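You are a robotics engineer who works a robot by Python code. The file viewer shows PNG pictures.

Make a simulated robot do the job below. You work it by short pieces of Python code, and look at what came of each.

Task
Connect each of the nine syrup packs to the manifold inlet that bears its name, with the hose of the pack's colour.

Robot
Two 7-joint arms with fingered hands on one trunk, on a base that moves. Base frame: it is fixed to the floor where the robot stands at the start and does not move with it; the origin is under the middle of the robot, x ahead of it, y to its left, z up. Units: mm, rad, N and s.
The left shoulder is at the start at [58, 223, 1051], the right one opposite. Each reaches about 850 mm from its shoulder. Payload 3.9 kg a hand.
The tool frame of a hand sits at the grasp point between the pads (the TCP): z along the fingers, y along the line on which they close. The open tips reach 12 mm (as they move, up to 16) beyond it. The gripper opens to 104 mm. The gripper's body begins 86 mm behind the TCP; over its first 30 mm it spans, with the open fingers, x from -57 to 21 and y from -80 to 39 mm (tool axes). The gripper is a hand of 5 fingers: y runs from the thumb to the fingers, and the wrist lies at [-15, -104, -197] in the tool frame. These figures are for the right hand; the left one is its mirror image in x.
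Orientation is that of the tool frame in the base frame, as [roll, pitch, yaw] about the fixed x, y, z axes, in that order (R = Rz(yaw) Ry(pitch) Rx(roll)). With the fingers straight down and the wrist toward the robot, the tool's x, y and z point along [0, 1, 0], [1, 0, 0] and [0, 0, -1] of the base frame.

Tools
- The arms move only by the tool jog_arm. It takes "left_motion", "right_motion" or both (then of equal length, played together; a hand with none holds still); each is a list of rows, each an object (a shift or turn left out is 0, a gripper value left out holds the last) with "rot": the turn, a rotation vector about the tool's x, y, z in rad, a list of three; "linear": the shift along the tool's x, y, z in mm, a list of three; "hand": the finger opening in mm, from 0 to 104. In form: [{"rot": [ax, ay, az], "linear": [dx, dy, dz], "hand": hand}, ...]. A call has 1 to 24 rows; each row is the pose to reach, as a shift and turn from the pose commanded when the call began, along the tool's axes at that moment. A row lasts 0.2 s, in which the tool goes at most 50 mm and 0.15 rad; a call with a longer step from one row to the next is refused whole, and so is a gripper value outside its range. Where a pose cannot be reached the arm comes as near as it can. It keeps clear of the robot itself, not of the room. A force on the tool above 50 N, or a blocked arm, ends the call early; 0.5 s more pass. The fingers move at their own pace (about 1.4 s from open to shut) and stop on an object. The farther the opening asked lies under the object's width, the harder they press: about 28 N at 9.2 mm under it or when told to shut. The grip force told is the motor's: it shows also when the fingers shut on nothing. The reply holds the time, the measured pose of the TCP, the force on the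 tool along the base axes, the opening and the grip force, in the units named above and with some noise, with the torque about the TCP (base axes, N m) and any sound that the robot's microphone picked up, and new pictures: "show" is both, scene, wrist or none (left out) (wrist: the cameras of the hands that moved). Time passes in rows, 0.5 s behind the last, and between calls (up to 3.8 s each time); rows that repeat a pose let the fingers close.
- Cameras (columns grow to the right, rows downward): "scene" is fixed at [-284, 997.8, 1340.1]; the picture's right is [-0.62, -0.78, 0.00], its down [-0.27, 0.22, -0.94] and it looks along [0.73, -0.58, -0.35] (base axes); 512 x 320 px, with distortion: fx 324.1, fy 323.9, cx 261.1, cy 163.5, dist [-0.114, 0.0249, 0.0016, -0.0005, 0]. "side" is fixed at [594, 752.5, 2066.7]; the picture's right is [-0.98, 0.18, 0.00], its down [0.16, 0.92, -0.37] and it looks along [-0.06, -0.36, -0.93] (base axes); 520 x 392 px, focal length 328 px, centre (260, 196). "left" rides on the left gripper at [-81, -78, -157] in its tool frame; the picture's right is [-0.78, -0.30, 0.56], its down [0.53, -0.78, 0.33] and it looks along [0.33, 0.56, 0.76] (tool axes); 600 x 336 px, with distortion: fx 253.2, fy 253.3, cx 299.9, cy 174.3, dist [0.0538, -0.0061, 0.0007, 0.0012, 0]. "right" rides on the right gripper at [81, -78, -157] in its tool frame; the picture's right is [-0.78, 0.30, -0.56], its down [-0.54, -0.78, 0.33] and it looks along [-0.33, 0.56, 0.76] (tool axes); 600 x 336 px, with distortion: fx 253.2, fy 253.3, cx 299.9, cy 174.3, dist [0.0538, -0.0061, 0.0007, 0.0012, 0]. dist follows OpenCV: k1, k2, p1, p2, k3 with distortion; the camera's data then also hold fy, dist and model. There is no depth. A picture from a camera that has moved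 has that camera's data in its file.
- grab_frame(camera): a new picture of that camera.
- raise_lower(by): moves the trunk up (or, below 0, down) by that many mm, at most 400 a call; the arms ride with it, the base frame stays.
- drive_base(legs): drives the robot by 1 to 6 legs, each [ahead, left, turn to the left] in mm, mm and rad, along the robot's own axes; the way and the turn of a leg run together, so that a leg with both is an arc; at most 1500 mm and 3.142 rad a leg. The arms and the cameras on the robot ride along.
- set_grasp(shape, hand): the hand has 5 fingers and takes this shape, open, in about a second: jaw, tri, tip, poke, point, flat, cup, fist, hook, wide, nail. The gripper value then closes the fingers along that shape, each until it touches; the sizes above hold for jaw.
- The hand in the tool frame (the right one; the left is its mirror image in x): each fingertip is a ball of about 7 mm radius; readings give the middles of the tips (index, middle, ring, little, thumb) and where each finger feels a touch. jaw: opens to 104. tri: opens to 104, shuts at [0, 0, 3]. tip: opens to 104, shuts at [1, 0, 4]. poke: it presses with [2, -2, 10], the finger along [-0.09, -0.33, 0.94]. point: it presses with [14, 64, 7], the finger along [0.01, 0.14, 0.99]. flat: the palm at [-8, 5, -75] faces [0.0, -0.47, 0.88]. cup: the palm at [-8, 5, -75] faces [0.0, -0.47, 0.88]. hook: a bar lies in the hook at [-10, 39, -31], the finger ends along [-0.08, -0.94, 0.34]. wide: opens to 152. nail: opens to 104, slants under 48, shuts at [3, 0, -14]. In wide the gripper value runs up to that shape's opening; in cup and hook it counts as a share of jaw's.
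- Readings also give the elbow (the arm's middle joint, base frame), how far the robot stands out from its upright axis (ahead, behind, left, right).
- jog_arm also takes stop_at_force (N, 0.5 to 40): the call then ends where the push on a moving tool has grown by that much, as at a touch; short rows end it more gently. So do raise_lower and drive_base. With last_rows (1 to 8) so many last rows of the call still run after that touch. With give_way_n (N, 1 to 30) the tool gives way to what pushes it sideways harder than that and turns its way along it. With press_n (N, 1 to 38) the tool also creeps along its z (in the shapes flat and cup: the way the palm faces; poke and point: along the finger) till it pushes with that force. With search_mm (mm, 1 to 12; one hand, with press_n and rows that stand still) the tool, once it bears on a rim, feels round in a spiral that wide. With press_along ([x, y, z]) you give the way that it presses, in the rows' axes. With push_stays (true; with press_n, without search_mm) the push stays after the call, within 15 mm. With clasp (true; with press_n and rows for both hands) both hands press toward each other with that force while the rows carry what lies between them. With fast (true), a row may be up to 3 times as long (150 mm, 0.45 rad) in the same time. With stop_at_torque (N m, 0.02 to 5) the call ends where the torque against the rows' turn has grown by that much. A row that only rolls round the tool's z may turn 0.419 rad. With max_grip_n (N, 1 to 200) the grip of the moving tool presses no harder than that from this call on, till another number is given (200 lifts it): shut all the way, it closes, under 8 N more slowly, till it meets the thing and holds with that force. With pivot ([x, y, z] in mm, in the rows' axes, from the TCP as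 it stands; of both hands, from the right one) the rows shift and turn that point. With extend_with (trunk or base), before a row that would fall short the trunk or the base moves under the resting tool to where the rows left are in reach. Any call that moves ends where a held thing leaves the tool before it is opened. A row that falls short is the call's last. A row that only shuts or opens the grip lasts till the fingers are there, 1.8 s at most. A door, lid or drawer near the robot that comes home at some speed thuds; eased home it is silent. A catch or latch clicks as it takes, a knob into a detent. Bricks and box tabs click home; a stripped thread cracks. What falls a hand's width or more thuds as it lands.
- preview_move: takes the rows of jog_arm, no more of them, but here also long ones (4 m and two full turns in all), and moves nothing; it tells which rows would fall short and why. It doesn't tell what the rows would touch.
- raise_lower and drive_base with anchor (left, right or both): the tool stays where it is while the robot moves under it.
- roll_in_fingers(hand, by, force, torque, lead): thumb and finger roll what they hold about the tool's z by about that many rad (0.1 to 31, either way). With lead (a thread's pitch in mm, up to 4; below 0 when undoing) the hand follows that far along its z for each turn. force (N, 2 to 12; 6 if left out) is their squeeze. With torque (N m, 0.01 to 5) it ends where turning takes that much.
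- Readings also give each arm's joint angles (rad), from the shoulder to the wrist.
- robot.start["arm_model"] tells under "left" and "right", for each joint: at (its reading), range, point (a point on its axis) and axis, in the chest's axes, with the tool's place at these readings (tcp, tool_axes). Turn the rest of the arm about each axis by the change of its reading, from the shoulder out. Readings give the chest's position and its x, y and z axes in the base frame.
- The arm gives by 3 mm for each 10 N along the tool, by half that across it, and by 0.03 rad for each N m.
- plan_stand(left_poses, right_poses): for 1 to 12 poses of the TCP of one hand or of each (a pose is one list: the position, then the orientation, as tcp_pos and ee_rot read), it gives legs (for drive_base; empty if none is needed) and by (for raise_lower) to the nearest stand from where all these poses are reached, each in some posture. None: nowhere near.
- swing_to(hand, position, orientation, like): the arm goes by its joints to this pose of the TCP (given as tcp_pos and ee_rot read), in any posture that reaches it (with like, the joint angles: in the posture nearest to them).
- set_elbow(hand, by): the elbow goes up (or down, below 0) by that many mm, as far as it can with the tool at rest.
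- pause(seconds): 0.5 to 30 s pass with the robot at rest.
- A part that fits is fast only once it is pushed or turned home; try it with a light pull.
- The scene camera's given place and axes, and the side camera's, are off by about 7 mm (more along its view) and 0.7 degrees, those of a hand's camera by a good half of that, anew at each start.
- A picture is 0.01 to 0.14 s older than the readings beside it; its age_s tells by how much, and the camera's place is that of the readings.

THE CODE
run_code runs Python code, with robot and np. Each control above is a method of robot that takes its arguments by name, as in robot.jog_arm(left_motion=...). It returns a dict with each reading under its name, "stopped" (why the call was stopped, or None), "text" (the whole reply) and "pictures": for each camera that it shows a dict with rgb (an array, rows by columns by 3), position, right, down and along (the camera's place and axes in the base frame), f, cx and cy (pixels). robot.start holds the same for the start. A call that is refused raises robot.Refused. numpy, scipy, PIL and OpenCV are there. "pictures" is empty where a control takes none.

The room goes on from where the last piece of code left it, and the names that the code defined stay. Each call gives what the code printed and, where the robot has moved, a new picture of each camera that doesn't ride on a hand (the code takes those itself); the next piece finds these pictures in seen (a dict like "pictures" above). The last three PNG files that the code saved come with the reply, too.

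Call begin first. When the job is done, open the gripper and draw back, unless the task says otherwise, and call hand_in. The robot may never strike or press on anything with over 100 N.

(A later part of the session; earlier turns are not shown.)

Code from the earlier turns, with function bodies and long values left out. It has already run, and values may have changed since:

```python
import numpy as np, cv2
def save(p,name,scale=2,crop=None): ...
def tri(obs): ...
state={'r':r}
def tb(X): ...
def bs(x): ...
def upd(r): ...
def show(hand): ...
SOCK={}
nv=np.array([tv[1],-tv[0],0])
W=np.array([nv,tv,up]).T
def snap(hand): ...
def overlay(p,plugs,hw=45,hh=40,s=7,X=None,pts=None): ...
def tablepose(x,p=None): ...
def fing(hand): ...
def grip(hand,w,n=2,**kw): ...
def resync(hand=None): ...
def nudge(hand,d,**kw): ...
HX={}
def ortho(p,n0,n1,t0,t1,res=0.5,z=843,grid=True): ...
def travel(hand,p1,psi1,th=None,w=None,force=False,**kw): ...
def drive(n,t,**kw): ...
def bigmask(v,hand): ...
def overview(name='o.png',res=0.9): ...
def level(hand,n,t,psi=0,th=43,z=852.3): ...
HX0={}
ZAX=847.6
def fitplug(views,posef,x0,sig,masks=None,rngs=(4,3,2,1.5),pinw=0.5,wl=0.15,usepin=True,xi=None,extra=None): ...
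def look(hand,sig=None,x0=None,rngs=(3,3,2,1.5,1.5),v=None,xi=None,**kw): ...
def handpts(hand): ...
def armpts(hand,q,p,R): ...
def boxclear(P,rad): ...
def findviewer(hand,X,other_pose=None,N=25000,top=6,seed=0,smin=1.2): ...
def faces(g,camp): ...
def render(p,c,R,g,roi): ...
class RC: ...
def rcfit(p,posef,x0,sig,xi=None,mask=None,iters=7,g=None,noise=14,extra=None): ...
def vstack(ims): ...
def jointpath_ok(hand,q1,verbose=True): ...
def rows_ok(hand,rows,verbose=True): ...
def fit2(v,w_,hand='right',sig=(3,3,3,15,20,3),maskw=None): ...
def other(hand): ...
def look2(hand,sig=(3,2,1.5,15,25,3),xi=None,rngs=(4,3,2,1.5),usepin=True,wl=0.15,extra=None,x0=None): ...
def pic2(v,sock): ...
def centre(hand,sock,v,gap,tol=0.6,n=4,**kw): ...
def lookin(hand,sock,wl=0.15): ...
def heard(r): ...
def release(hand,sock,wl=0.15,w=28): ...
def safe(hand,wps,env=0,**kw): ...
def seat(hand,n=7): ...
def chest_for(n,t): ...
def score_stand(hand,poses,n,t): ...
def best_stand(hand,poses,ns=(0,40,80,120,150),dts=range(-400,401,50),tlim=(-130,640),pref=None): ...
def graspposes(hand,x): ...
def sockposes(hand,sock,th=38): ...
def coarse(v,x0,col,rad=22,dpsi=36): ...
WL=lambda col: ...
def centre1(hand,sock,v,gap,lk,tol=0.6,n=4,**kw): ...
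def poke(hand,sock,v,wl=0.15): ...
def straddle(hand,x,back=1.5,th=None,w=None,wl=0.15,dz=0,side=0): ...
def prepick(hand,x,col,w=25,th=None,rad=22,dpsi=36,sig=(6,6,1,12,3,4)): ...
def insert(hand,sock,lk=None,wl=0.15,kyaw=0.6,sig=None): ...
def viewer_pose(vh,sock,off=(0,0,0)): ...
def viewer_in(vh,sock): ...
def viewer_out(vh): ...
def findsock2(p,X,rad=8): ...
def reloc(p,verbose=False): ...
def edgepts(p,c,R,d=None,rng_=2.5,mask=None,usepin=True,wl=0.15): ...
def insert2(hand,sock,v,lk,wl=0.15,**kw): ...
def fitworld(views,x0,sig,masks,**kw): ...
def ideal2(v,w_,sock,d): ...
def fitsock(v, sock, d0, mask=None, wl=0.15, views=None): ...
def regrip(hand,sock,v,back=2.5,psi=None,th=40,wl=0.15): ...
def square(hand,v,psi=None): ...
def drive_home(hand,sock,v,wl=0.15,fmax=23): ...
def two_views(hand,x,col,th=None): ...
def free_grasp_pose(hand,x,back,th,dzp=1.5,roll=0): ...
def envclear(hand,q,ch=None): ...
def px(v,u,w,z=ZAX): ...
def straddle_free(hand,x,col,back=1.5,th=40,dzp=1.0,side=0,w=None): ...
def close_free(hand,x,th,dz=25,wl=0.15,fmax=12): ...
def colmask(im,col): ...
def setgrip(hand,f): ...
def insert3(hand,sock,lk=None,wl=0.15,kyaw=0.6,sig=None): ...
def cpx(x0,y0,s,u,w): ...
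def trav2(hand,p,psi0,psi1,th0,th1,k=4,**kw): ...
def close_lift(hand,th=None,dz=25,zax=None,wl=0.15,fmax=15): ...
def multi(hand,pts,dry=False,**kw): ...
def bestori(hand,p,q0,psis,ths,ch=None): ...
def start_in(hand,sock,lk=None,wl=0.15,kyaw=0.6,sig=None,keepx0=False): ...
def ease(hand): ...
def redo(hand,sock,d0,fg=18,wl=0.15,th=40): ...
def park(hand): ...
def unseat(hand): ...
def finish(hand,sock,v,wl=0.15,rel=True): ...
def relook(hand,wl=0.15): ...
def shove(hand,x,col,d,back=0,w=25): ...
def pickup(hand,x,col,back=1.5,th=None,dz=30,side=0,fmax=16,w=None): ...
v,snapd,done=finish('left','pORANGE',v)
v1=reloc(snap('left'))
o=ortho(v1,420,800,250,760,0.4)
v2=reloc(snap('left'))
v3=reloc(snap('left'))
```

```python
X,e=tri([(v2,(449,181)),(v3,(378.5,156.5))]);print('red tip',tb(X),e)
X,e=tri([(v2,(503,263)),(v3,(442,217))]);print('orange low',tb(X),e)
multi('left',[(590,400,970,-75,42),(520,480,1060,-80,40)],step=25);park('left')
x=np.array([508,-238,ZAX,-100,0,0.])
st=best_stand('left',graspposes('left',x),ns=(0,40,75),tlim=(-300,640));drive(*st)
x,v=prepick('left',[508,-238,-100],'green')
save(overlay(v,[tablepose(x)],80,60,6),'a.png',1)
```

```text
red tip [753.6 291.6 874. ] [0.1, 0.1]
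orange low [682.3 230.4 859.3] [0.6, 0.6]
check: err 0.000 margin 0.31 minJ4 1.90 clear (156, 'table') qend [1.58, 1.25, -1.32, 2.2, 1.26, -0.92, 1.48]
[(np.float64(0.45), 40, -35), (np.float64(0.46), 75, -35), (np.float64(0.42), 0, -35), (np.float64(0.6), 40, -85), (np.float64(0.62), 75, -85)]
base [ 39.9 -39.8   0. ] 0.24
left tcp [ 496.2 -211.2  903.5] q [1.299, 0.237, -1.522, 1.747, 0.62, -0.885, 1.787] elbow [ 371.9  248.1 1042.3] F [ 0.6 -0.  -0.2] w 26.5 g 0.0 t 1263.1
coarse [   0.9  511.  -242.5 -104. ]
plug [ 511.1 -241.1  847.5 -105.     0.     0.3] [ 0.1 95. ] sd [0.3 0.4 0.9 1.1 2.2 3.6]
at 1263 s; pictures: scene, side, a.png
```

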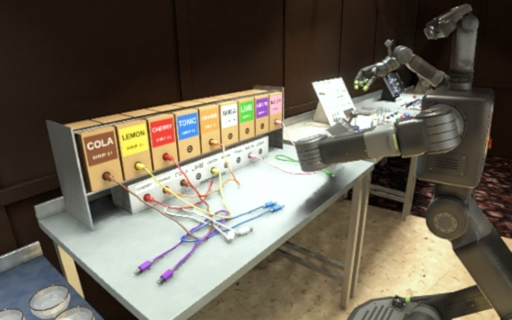

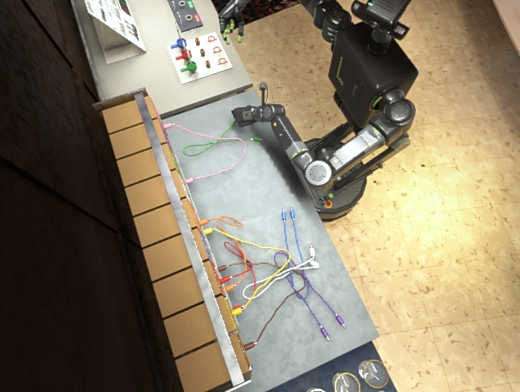

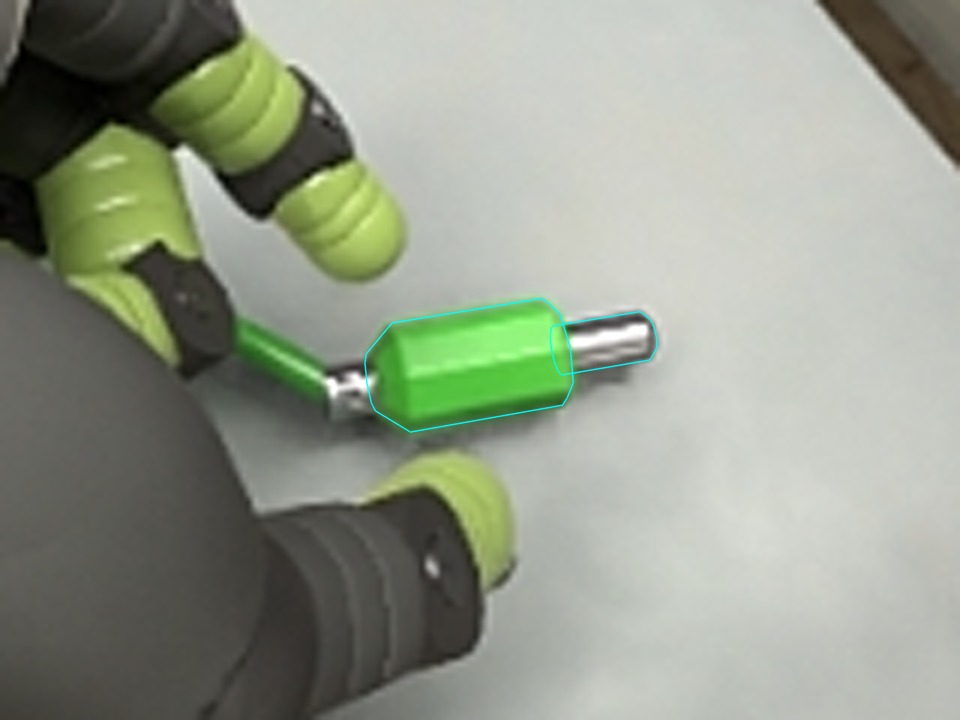

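```python
ok=pickup('left',x,'green',th=39,back=1.5,dz=45);print(ok)
if ok:
    multi('left',[(450,-170,915,-110,40),(430,-40,920,-110,40),(440,100,915,-105,40)],step=12,hold=1);fing('left');overview('b.png')
```

```text
plug [ 509.8 -240.8  847.5 -104.8   -0.5    0.4] [  0.1 116. ] sd [0.1 0.2 0.3 0.7 1.5 1.9]
corr [ -1.2  -0.4 -13.2]
left tcp [ 510.4 -237.1  852.9] q [1.264, 0.15, -1.59, 1.531, 0.665, -0.702, 1.646] elbow [ 373.   217.6 1028. ] F [-0.4 -0.2 -0.3] w 26.5 g 0.1 t 1267.1
t 1267.1 w 26.5 g 0.1 idx [-0.1, 20.6, 3.6] th [0.6, -19.5, 3.4] touch None
seat z 852.0 F [0.3 0.7 1.6] [None, None, None, None, [5.1, -21.7, 12.0]]
t 1271.5 w 13.1 g 8.2 idx [0.1, 14.0, 3.6] th [-0.4, -12.9, 3.1] touch [[-1.4, 8.4, 3.7], None, None, None, [-0.2, -7.1, 4.4]]
tool z 850.8743515958031 tcp z 852.0
ns 0 inhand [ 0.   0.7 -0.6  0.3  0.8 -0.1] fit 0.07 87 | tip [ 503.6 -268.3  847.5] yaw -104.6 pitch -0.1
ns 0 inhand [ 0.   0.7 -0.6  0.4  0.8 -0.1] fit 0.07 88 | tip [ 503.6 -268.2  847.6] yaw -104.6 pitch -0.2
t 1273.3 w 12.5 g 7.0 idx [0.1, 14.0, 3.6] th [-0.4, -12.9, 3.1] touch [[0.2, 9.2, 3.8], None, None, None, [-0.8, -6.9, 2.6]]
ns 0 inhand [-0.2  0.4 -0.6  0.5  0.3 -0.1] fit 0.06 97 | tip [ 504.  -265.9  891.2] yaw -104.5 pitch -0.7
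True
check: err 0.000 margin 0.31 minJ4 1.71 clear (122, 'table') qend [1.51, 1.25, -1.76, 2.17, 1.41, -0.42, 0.89]
t 1281.1 w 13.8 g 6.9 idx [0.1, 14.0, 3.6] th [-0.4, -12.9, 3.1] touch [[-1.1, 9.6, 3.4], None, None, None, [-1.4, -7.9, 3.1]]
at 1282 s; pictures: scene, side, a.png, b.png
```

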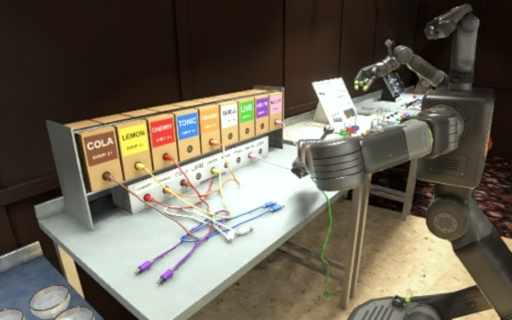

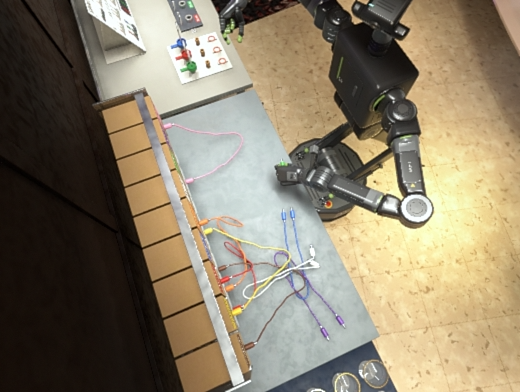

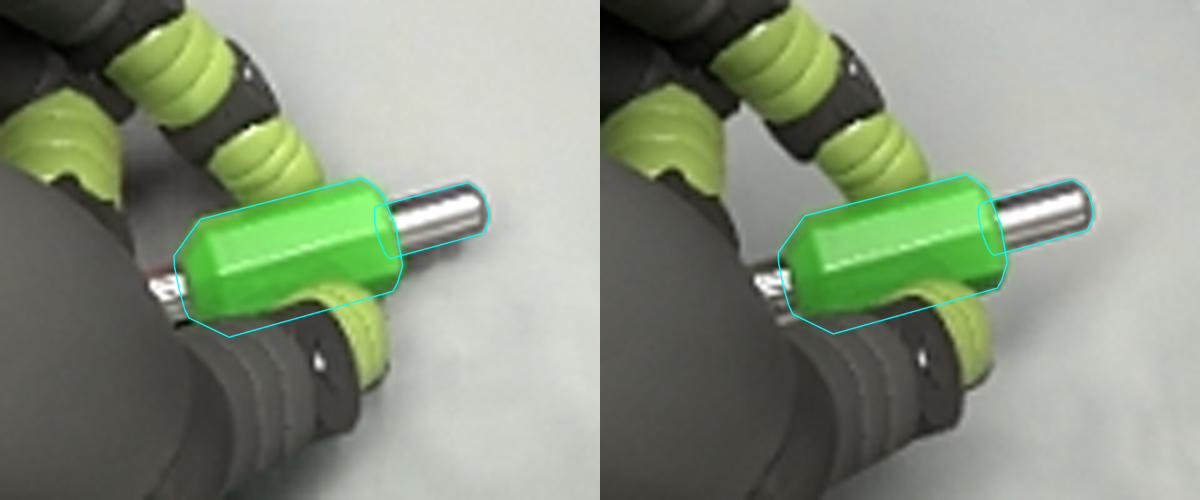

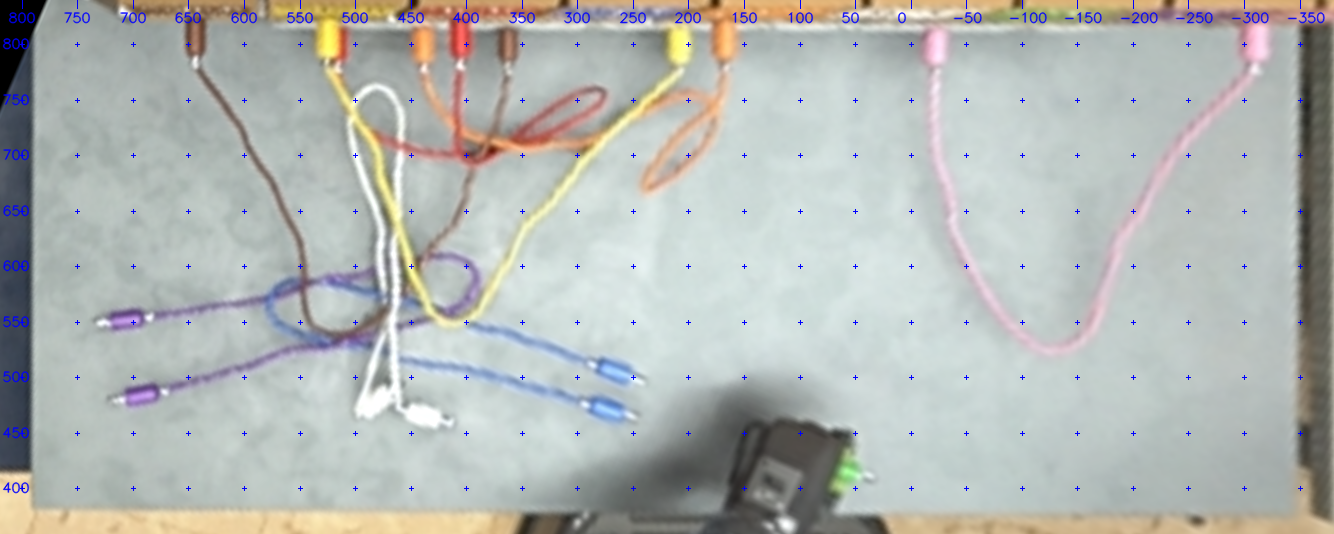

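```python
print([l for l in state['r']['text'].split('\n') if 'heard' in l]);v=look('left')
q0=np.array(state['r']['left_joint angles'])
for p in [(400,110,1000),(370,120,1150),(355,130,1300),(350,130,1450),(355,130,1600),(520,100,1600),(540,100,1450),(560,200,1300)]:
    print(p,bestori('left',p,q0,(-20,-50,-70,-90,-110),(40,60,80,100,120)))
```

```text
[]
ns 0 inhand [-0.1  0.4 -0.6  1.1  2.2 -0.1] fit 0.06 96 | tip [432.   68.8 911. ] yaw -104.2 pitch 2.3
(400, 110, 1000) [(0.33, -110, 60), (0.3, -70, 120), (0.23, -50, 120), (0.22, -110, 40), (0.2, -90, 100), (0.19, -90, 80)]
(370, 120, 1150) [(0.28, -110, 60), (0.26, -110, 40), (0.16, -110, 120), (0.12, -110, 100), (0.07, -90, 40), (0.05, -90, 120)]
(355, 130, 1300) [(0.59, -110, 40), (0.44, -90, 40), (0.43, -110, 60), (0.34, -70, 40), (0.32, -90, 60), (0.19, -90, 80)]
(350, 130, 1450) [(0.59, -90, 80), (0.57, -90, 60), (0.49, -110, 60), (0.44, -70, 80), (0.41, -70, 60), (0.37, -90, 100)]
(355, 130, 1600) [(0.57, -90, 100), (0.55, -70, 100), (0.49, -90, 120), (0.47, -50, 100), (0.47, -90, 80), (0.46, -110, 80)]
(520, 100, 1600) [(0.68, -90, 100), (0.59, -70, 100), (0.58, -90, 120), (0.56, -50, 100), (0.52, -70, 80), (0.49, -90, 80)]
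(540, 100, 1450) [(0.76, -70, 80), (0.74, -90, 80), (0.71, -90, 60), (0.68, -50, 80), (0.67, -70, 60), (0.61, -90, 100)]
(560, 200, 1300) [(0.76, -70, 60), (0.73, -90, 60), (0.66, -90, 40), (0.63, -70, 80), (0.63, -70, 40), (0.57, -50, 60)]
at 1286 s; pictures: none, as the robot has not moved
```

```python
multi('left',[(410,110,1000,-108,45),(380,120,1150,-108,45),(355,130,1300,-105,47),(348,130,1440,-92,68)],step=18,hold=2);fing('left');show('left')
a=snap_fixed=robot.grab_frame(camera='scene')['pictures']['scene'];save(a,'a.png',2)
r=multi('left',[(348,130,1615,-88,95)],step=8,hold=3,stop_at_force=3);fing('left');show('left')
save(robot.grab_frame(camera='scene')['pictures']['scene'],'b.png',2)
```

```text
check: err 0.000 margin 0.23 minJ4 1.82 clear (158, 'table') qend [2.4, 1.17, -1.16, 1.82, 2.21, -1.22, 1.48]
t 1297.7 w 15.1 g 7.3 idx [-1.1, 13.0, 3.0] th [-0.5, -13.5, 2.5] touch [[-1.1, 8.8, 3.4], None, None, None, [-0.8, -7.7, 3.3]]
left tcp [ 345.7  131.9 1440.1] q [2.379, 1.171, -1.141, 1.826, 2.201, -1.213, 1.485] elbow [ 166.4  481.9 1256.4] F [-0.3 -0.4 -0.4] w 15.1 g 7.3 t 1297.7
check: err 0.000 margin 0.44 minJ4 1.52 clear (382, 'table') qend [2.53, 0.98, -1.14, 1.52, 2.09, -1.02, 1.82]
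t 1307.5 w 13.8 g 16.0 idx [-1.1, 13.0, 3.0] th [-0.5, -13.1, 3.1] touch [[-0.3, 8.9, 2.9], None, None, None, [-0.2, -8.5, 3.0]]
left tcp [ 348.6  130.2 1614.8] q [2.541, 0.97, -1.148, 1.511, 2.096, -1.025, 1.82] elbow [ 184.6  446.  1312. ] F [ 0.3  0.1 -1. ] w 13.8 g 16.0 t 1307.5
at 1307 s; pictures: scene, side, a.png, b.png
```

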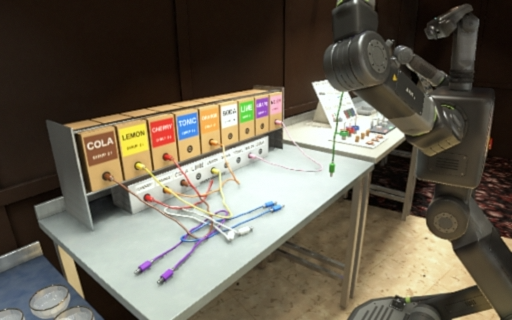

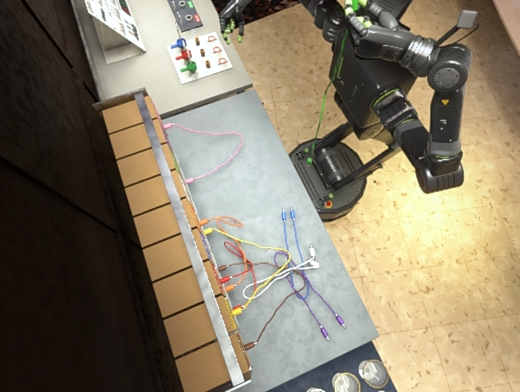

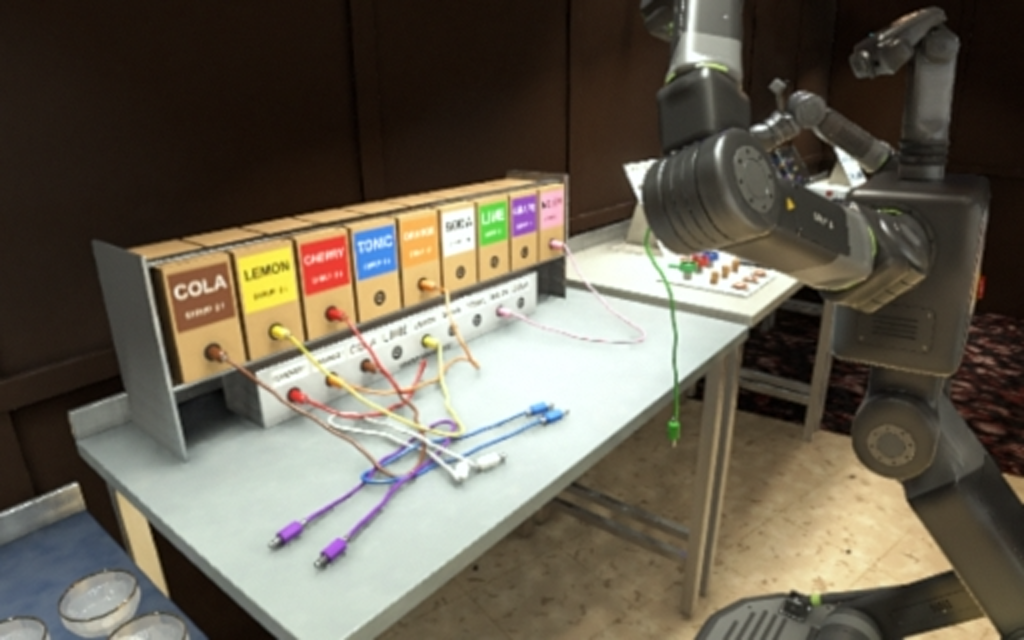

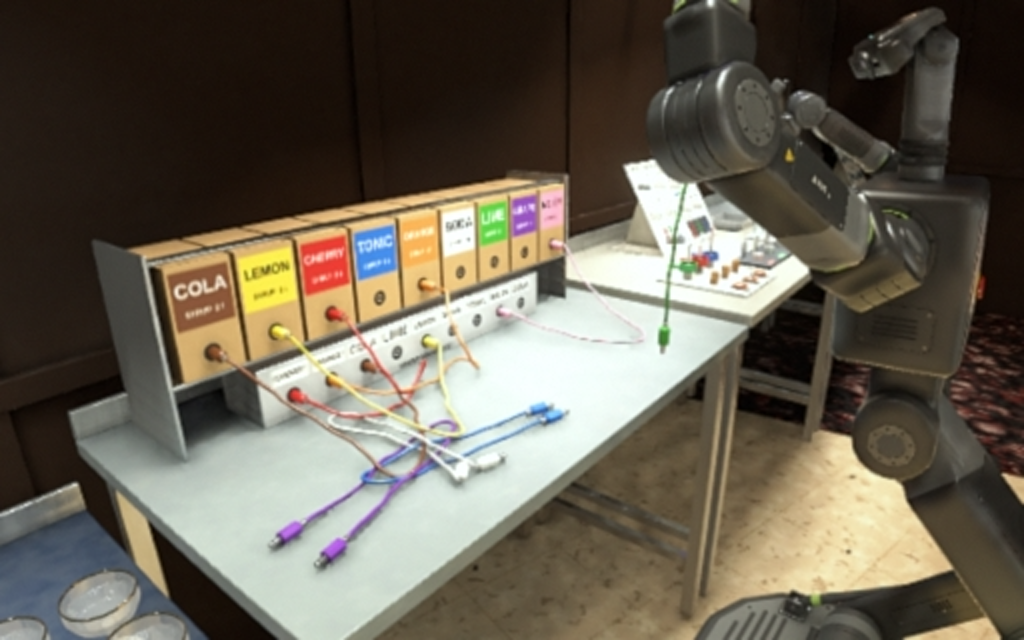

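```python
X,e=tri([(seen['scene'],(332,169)),(seen['side'],(310,160))]);print(tb(X),e)
multi('left',[(520,0,1605,-88,95)],step=10,hold=1)
drive(40,-290,stop_at_force=6);upd(robot.pause(seconds=3));show('left');fing('left')
multi('left',[(520,-262,1545,-88,90),(520,-245,1500,-88,85)],step=6,hold=2)
overview('b.png')
```

```text
[355.  147.5 969.5] [8.3, 8.3]
check: err 0.000 margin 0.46 minJ4 1.19 clear (387, 'table') qend [2.35, 0.56, -1.26, 1.19, 1.97, -0.75, 1.68]
base [  43.9 -280.2    0. ] 0.24
left tcp [ 520.  -246.9 1604.9] q [2.358, 0.56, -1.264, 1.196, 1.963, -0.754, 1.686] elbow [ 278.    98.  1347.2] F [-0.2 -0.6  0. ] w 14.6 g 7.3 t 1323.2
t 1323.2 w 14.6 g 7.3 idx [-0.3, 13.0, 3.3] th [-1.2, -12.8, 3.4] touch [[-1.2, 9.1, 3.5], None, None, None, [-1.4, -8.1, 3.4]]
check: err 0.000 margin 0.64 minJ4 1.30 clear (374, 'table') qend [2.27, 0.73, -1.33, 1.5, 1.91, -0.73, 1.68]
at 1328 s; pictures: scene, side, b.png
```

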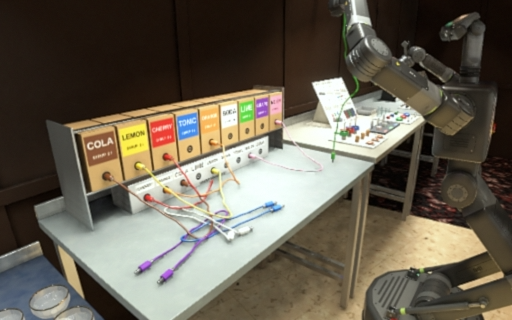

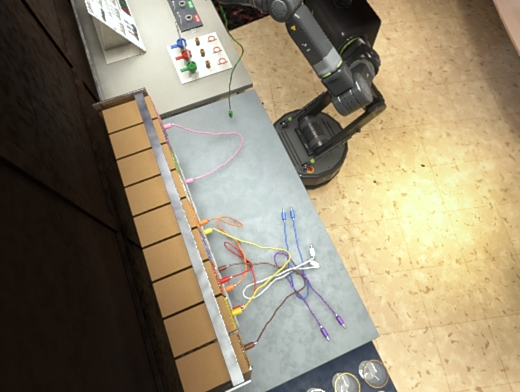

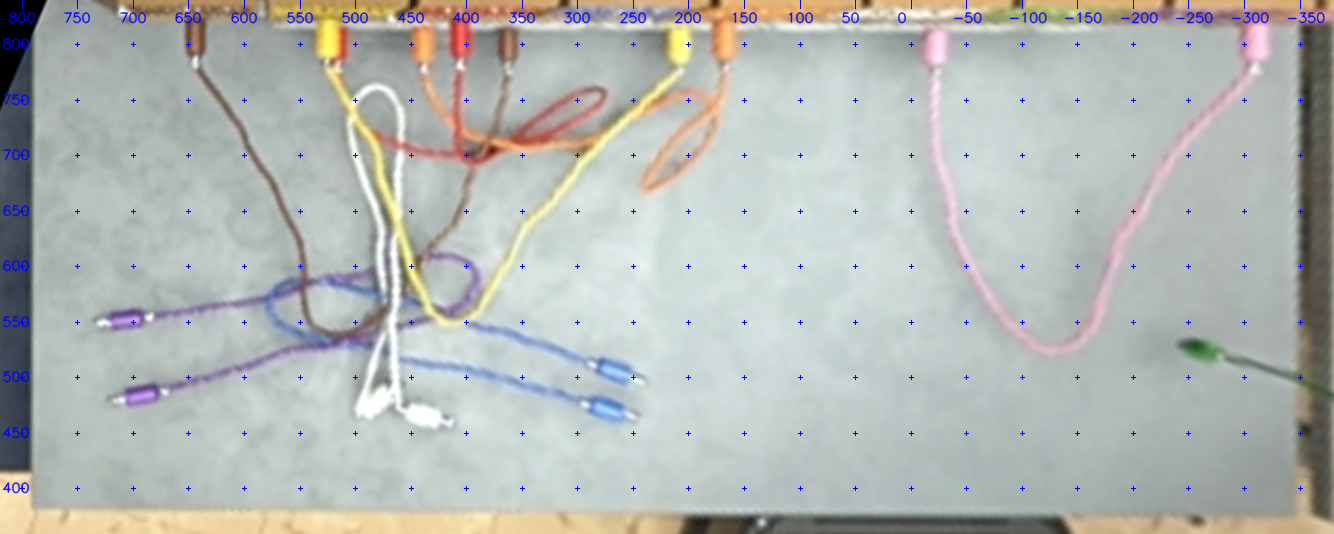

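```python
multi('left',[(520,-130,1470,-85,78),(525,-30,1400,-80,65)],step=10,hold=1);overview('a.png')
multi('left',[(540,0,1320,-75,55)],step=12)
drive(80,-100,stop_at_force=6);fing('left');show('left')
multi('left',[(590,260,1080,-55,45)],step=14,hold=1);overview('b.png')
print([round(float(score_stand('left',sockposes('left','mLIME',th),80,t)),2) for th in (38,) for t in (-100,-50,0,50,100)])
```

```text
check: err 0.000 margin 0.72 minJ4 1.47 clear (365, 'table') qend [2.21, 1.1, -1.28, 1.47, 2.02, -1.16, 1.17]
check: err 0.000 margin 0.79 minJ4 1.52 clear (358, 'table') qend [2.14, 1.19, -1.34, 1.6, 1.88, -1.17, 1.14]
base [  80.  -105.5    0. ] -0.1
t 1341.2 w 14.3 g 7.2 idx [-1.2, 14.3, 4.7] th [-1.6, -13.4, 2.4] touch [[-0.9, 8.9, 3.7], None, None, None, [-1.1, -7.8, 3.1]]
left tcp [ 577.7  177.8 1319.7] q [2.119, 1.189, -1.321, 1.606, 1.862, -1.164, 1.147] elbow [ 225.7  416.9 1224.6] F [ 1.4 -0.3 -0.7] w 14.3 g 7.2 t 1341.2
check: err 0.000 margin 0.53 minJ4 1.69 clear (288, 'table') qend [1.82, 1.51, -1.59, 1.98, 1.27, -0.82, 1.49]
[0.3, 0.3, 0.3, 0.3, 0.3]
at 1346 s; pictures: scene, side, a.png, b.png
```

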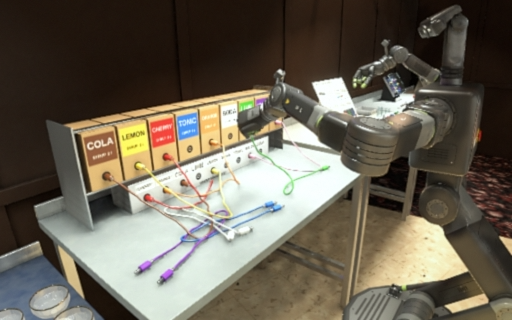

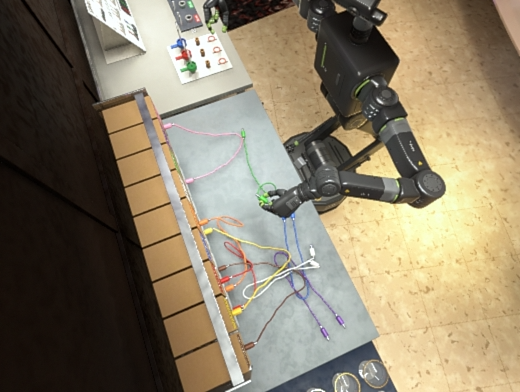

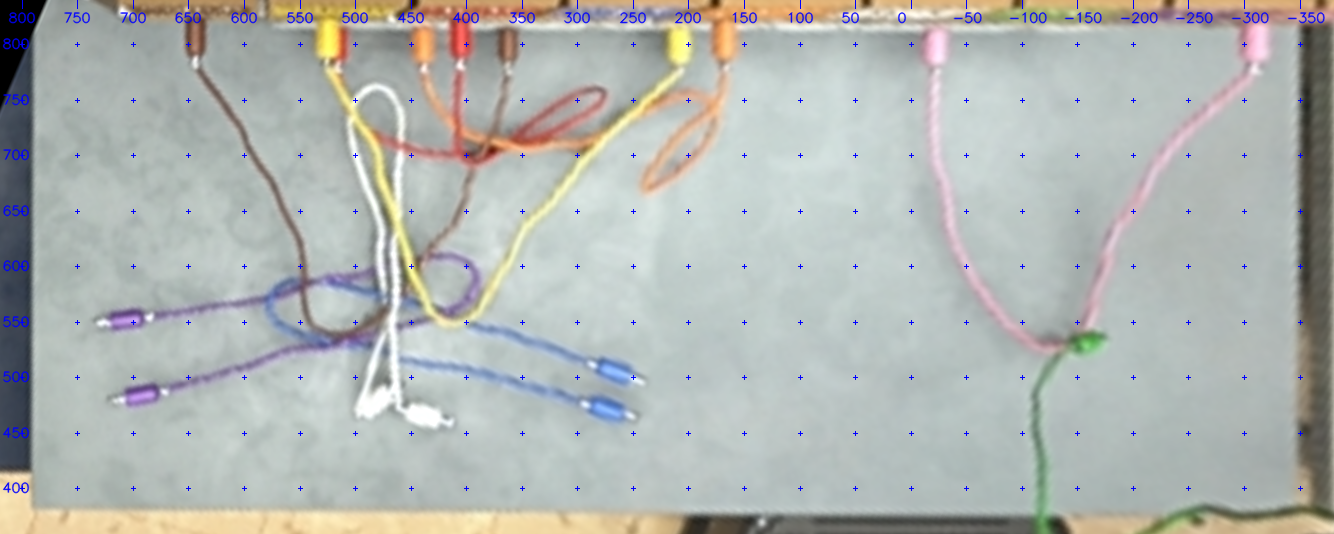

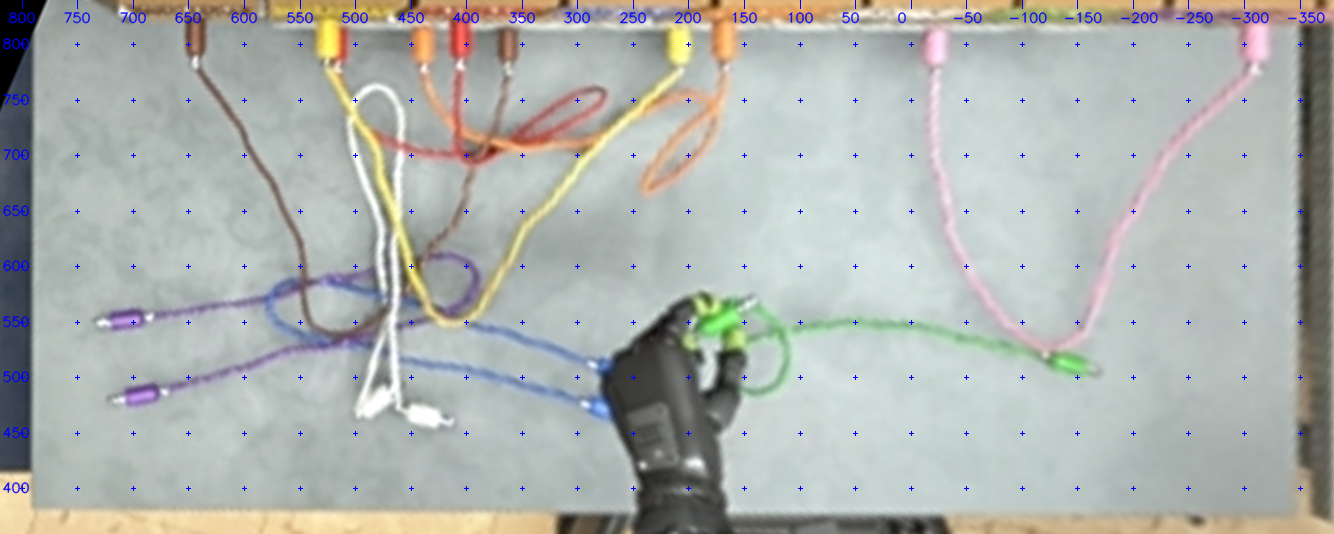

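```python
multi('left',[(630,304,980,-20,41),(690,306,935,0,40)],step=12,hold=1);fing('left')
v=relook('left');save(v,'a.png',2)
```

```text
check: err 0.000 margin 0.37 minJ4 1.62 clear (139, 'rack') qend [1.5, 0.96, -1.64, 1.62, 0.57, -1.44, 2.63]
t 1349.6 w 12.8 g 7.2 idx [-1.5, 13.1, 4.4] th [0.0, -13.7, 3.7] touch [[-1.1, 8.6, 4.4], None, None, None, [-0.8, -7.3, 3.1]]
ns 2 inhand [ 0.  -0.4 -0.6  3.3  9.9 -0. ] fit 0.09 101 | tip [722.2 306.7 936.5] yaw 3.1 pitch 10.1
at 1350 s; pictures: scene, side, a.png
```

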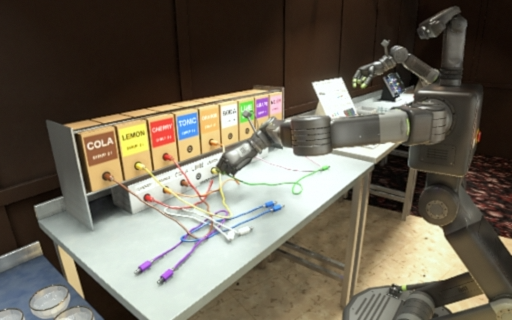

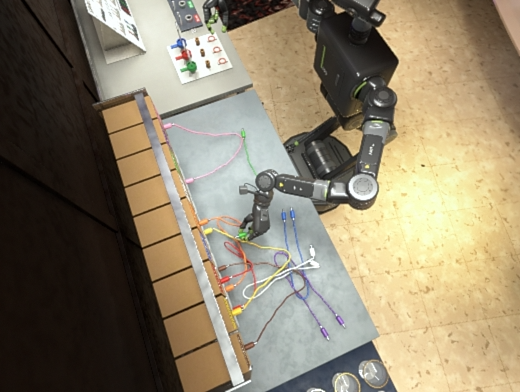

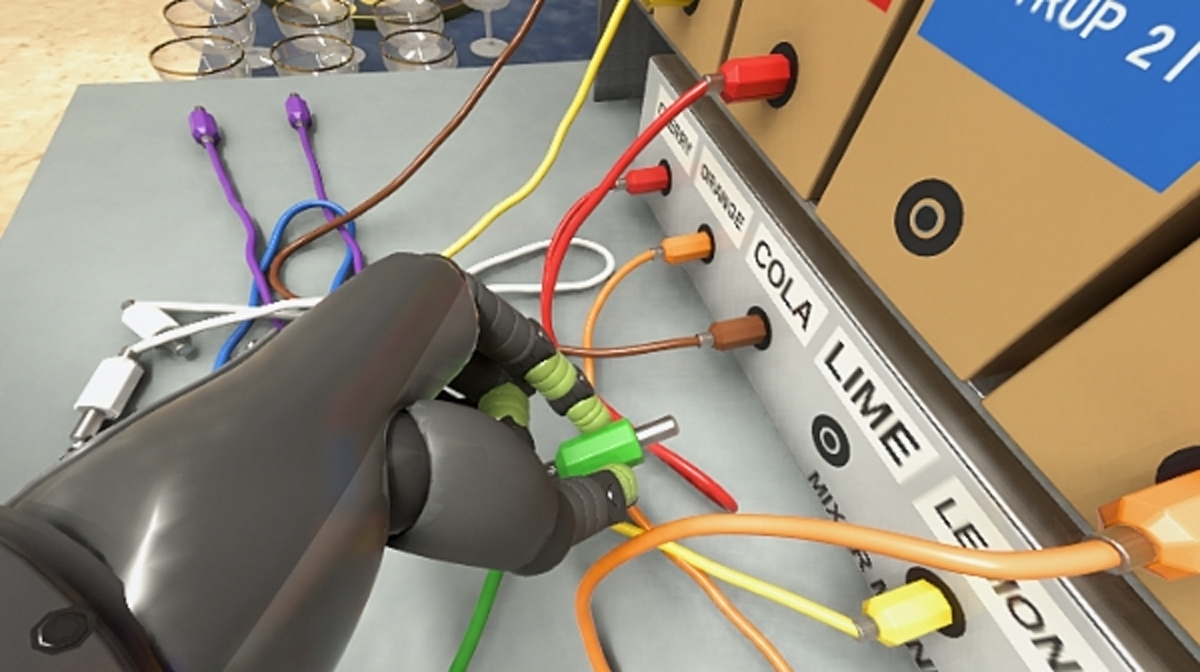

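```python
multi('left',[(620,275,920,-10,41)],step=15)
v=level('left',612,268,psi=-10,th=41,z=852.0)
nudge('left',[0,0,25],step=8,hold=1);HX0['left']=HX['left'].copy();HX0['left'][5]=0
v1=look('left');save(np.hstack([overlay(z,[z['plug']],60,50,5) for z in (v,v1)]),'a.png',1)
```

```text
check: err 0.000 margin 0.29 minJ4 1.82 clear (136, 'table') qend [1.54, 1.14, -1.77, 1.99, 0.48, -1.4, 2.71]
left tcp [611.7 268.1 851.7] q [1.375, 1.08, -1.81, 1.927, 0.328, -1.365, 2.864] elbow [ 266.9  395.8 1111.3] F [-0.5 -0.1  1. ] w 13.2 g 7.5 t 1355.2
t 1355.2 w 13.2 g 7.5 idx [-0.9, 12.8, 2.9] th [-1.3, -13.2, 2.7] touch [[-1.3, 6.5, 3.4], None, None, None, [-0.4, -10.2, 3.2]]
ns 1 inhand [ 0.2 -1.2 -0.8  2.4  1.2 -0.3] fit 0.06 84 | tip [641.9 262.2 850.2] yaw -7.6 pitch 2.5
ns 0 inhand [ 0.  -1.3 -0.8  2.8  4.8 -0. ] fit 0.06 96 | tip [642.6 263.1 877.1] yaw -7.1 pitch 6.1
at 1357 s; pictures: scene, side, a.png
```

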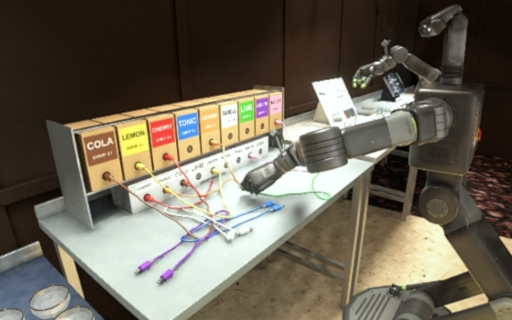

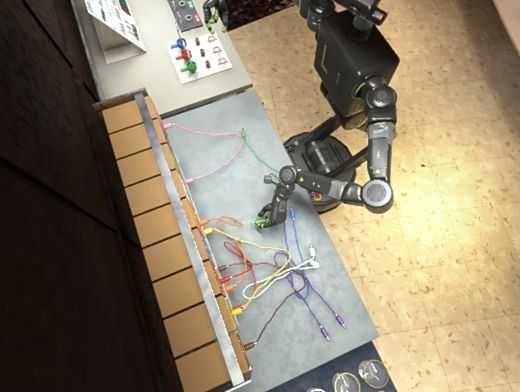

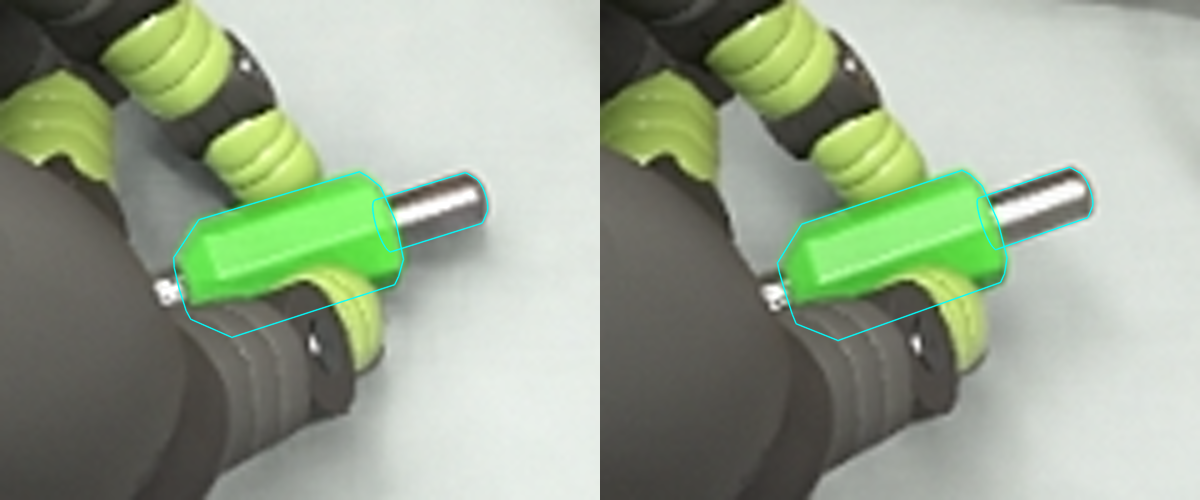

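```python
multi('left',[(640,306,915,-3,39),(765,306,912,-1,37)],step=12,hold=1)
v=look('left');save(v,'b.png',2)
v,ok=start_in('left','mLIME');print(ok);show('left')
```

```text
check: err 0.000 margin 0.25 minJ4 1.19 clear (56, 'rack') qend [1.51, 0.73, -1.69, 1.19, 0.66, -1.26, 2.49]
ns 2 inhand [-0.5 -0.7 -0.8  4.4  5.   0. ] fit 0.12 95 | tip [794.8 305.1 909.2] yaw 3.4 pitch 2.0
check: err 0.000 margin 0.51 minJ4 0.87 clear (16, 'rack') qend [1.47, 0.57, -1.71, 0.87, 0.71, -1.11, 2.39]
ns 2 inhand [-0.3 -0.7 -0.8  1.   4.7  0.1] fit 0.08 71 | tip [806.  301.  879.4] yaw -2.0 pitch 0.4
  err [11.   2.8  0.2]
ns 2 inhand [-0.5 -0.6 -0.9  0.6 -0.9  0. ] fit 0.09 71 | tip [812.2 304.4 875.7] yaw -2.4 pitch -5.2
  err [ 4.8 -0.5  3.9]
ns 2 inhand [-0.5 -0.6 -0.8  1.5  0.2 -0. ] fit 0.09 65 | tip [811.8 305.  880.4] yaw -1.4 pitch -4.0
  err [ 5.1 -1.1 -0.8]
ns 2 inhand [-0.6 -0.6 -0.8  1.7  0.6  0. ] fit 0.11 68 | tip [811.8 304.2 880.5] yaw -1.3 pitch -3.5
  err [ 5.1 -0.3 -0.8]
ns 2 inhand [-0.6 -0.6 -0.8  1.7  0.3 -0. ] fit 0.11 70 | tip [811.3 303.8 879.1] yaw -1.2 pitch -3.9
left tcp [788.9 305.  886. ] q [1.47, 0.634, -1.689, 1.005, 0.668, -1.162, 2.424] elbow [ 375.4  295.4 1107.9] F [-1.2 -0.6 -0.4] w 12.0 g 6.7 t 1372.8
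ns 2 inhand [-0.6 -0.6 -0.8  2.   0.4 -0.1] fit 0.13 51 | tip [820.  303.7 879.7] yaw -1.0 pitch -3.8
tip err [-3.1  0.1 -0.1] centre err [26.  -0.4 -2. ]
True
left tcp [788.9 305.  886. ] q [1.47, 0.634, -1.689, 1.005, 0.668, -1.162, 2.424] elbow [ 375.4  295.4 1107.9] F [-1.2 -0.6 -0.4] w 12.0 g 6.7 t 1372.8
at 1373 s; pictures: scene, side, b.png, a.png
```

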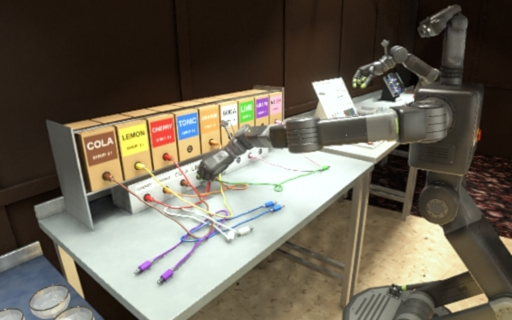

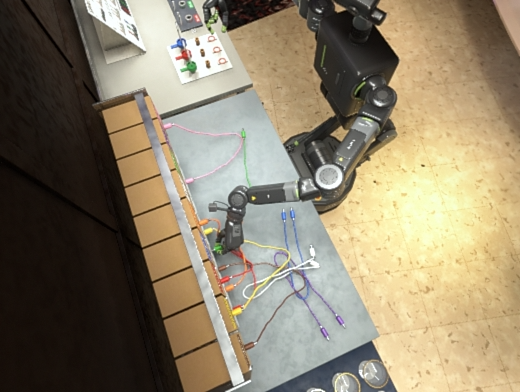

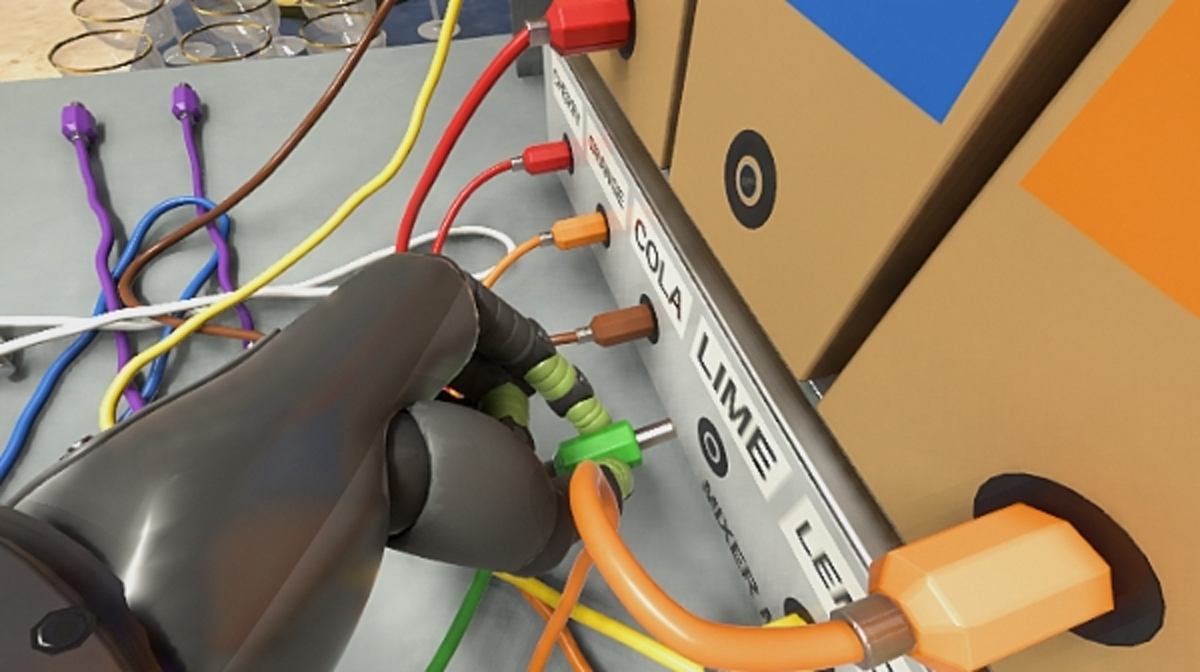

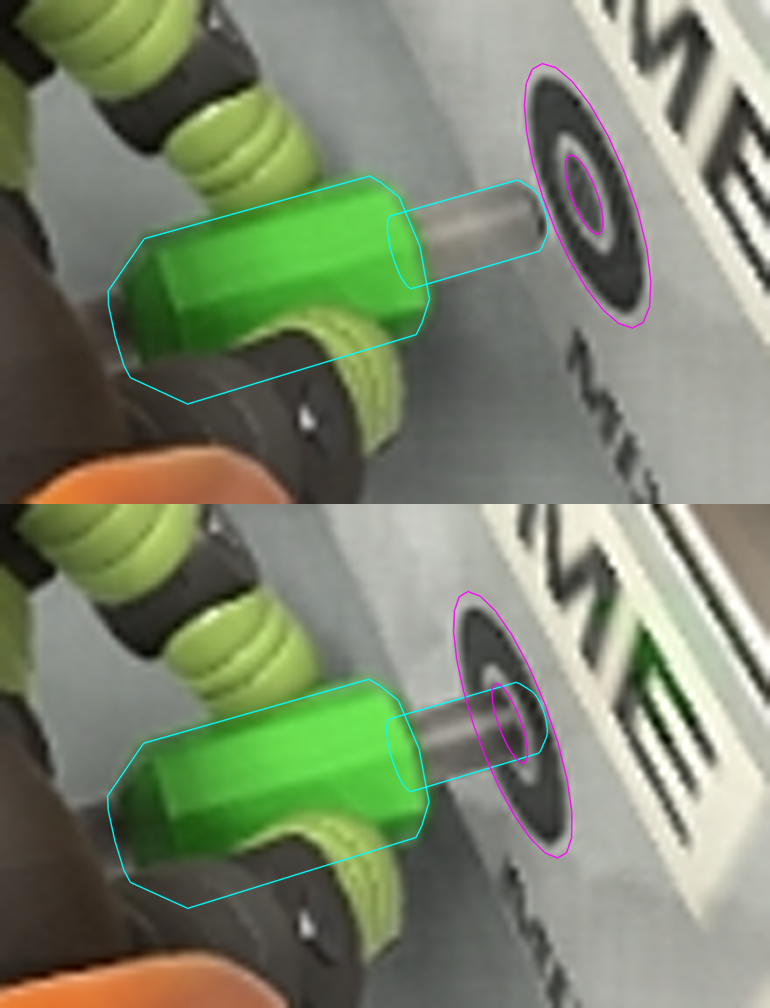

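```python
v,snapd,done=finish('left','mLIME',v)
if done:
    multi('left',[(640,304,965,-5,40),(580,290,1000,-45,40)],step=20);park('left');overview('b.png')
```

```text
in: inhand [-0.3 -0.1 -0.8  0.6  3.4 -0.3] fit 0.24 53 centre err [24.8 -1.  -0.3] yaw -2.4 pitch -0.8 F [-2.   0.   0.9] g 16.0
  in: inhand [-1.1 -0.2 -0.9  1.5  3.8  0.1] fit 0.21 53 centre err [23.8 -0.6 -0.2] yaw -1.5 pitch -0.4 F [-3.5  0.6  1.2] g 16.3
     tips x -0.9 0.3
  in: inhand [-1.4 -0.1 -0.8 -0.6  3.9  0. ] fit 0.21 51 centre err [23.6  1.1 -0.1] yaw 2.4 pitch -0.3 F [-4.2  0.6  0.6] g 15.9
  in: inhand [-1.6 -0.1 -0.9 -3.   4.5 -0.1] fit 0.23 50 centre err [21.  -0.   0.1] yaw -0.0 pitch 0.4 F [-3.5 -0.5  1.2] g 16.0
     tips x -0.9 0.8
  in: inhand [-2.1 -0.2 -0.9 -4.5  2.9  0.2] fit 0.23 49 centre err [19.8 -0.6 -0.5] yaw -1.4 pitch -1.3 F [-4.9 -0.8  0.7] g 15.5
     tips x -0.9 1.5
  in: inhand [-3.   0.  -0.9 -4.1  1.8  0.2] fit 0.25 48 centre err [18.6 -0.3 -0.9] yaw -0.9 pitch -2.4 F [-8.8 -0.1  0.9] g 15.7
     tips x -0.9 3.3
  !! off target 4.6 0.007
  in: inhand [-4.  -0.1 -1.  -5.   1.3  0.2] fit 0.24 47 centre err [17.9 -0.6 -1.1] yaw -1.8 pitch -3.1 F [-12.4  -0.7   1.4] g 15.9
     tips x -0.9 3.7
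  !! off target 5.9 0.01
  in: inhand [-4.6  0.1 -1.  -2.9  0.4  0. ] fit 0.25 47 centre err [17.5  0.3 -1.2] yaw 0.6 pitch -3.9 F [-13.6  -0.5   2.4] g 16.0
     tips x -0.9 4.1
  >> heard: snap
  !! off target 5.1 0.004
  in: inhand [-4.7 -0.1 -1.  -5.3  3.3  0.3] fit 0.24 46 centre err [13.4 -0.6 -0.3] yaw -2.1 pitch -0.9 F [-10.6   0.3   2.6] g 16.3
     tips x -0.9 3.9
snap True
  !! off target 7.2 0.013
  !! off target 4.8 0.006
  !! off target 5.9 0.009
  !! off target 7.1 0.009
  in: inhand [ -4.6   1.3  -0.7 -12.4  12.2   0.3] fit 0.21 30 centre err [21.6 -3.7  3.2] yaw -9.1 pitch 8.1 F [ 4.   1.9 -1.6] g 16.3
pull test [ 4.   1.9 -1.6] NOT HELD?
done False
at 1394 s; pictures: scene, side, a.png
```

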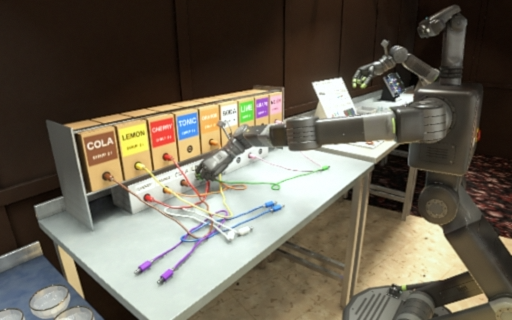

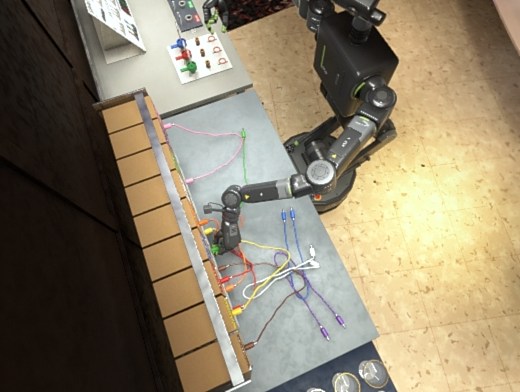

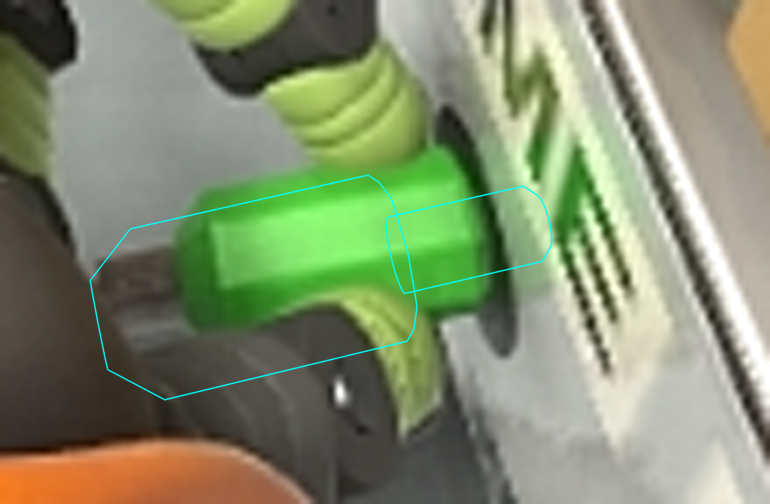

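```python
fing('left');nudge('left',[2,0,0],hold=1);grip('left',28,2);resync('left')
v=reloc(snap('left'));x=fitsock(v,'mLIME',13.5);save(overlay(v,[(SOCK['mLIME']-13.2*nv,W)],55,36,7),'a.png',1)
```

```text
t 1394.3 w 10.3 g 16.3 idx [-11.7, 10.9, 4.1] th [-2.8, -12.7, 2.8] touch [[-12.2, 7.1, 4.7], None, None, None, [-3.2, -9.6, 3.3]]
in socket: dist [14.   0.6  0.2 -0.6  1.3 17.2] (0.1283230884424003, 93)
at 1396 s; pictures: scene, side, a.png
```

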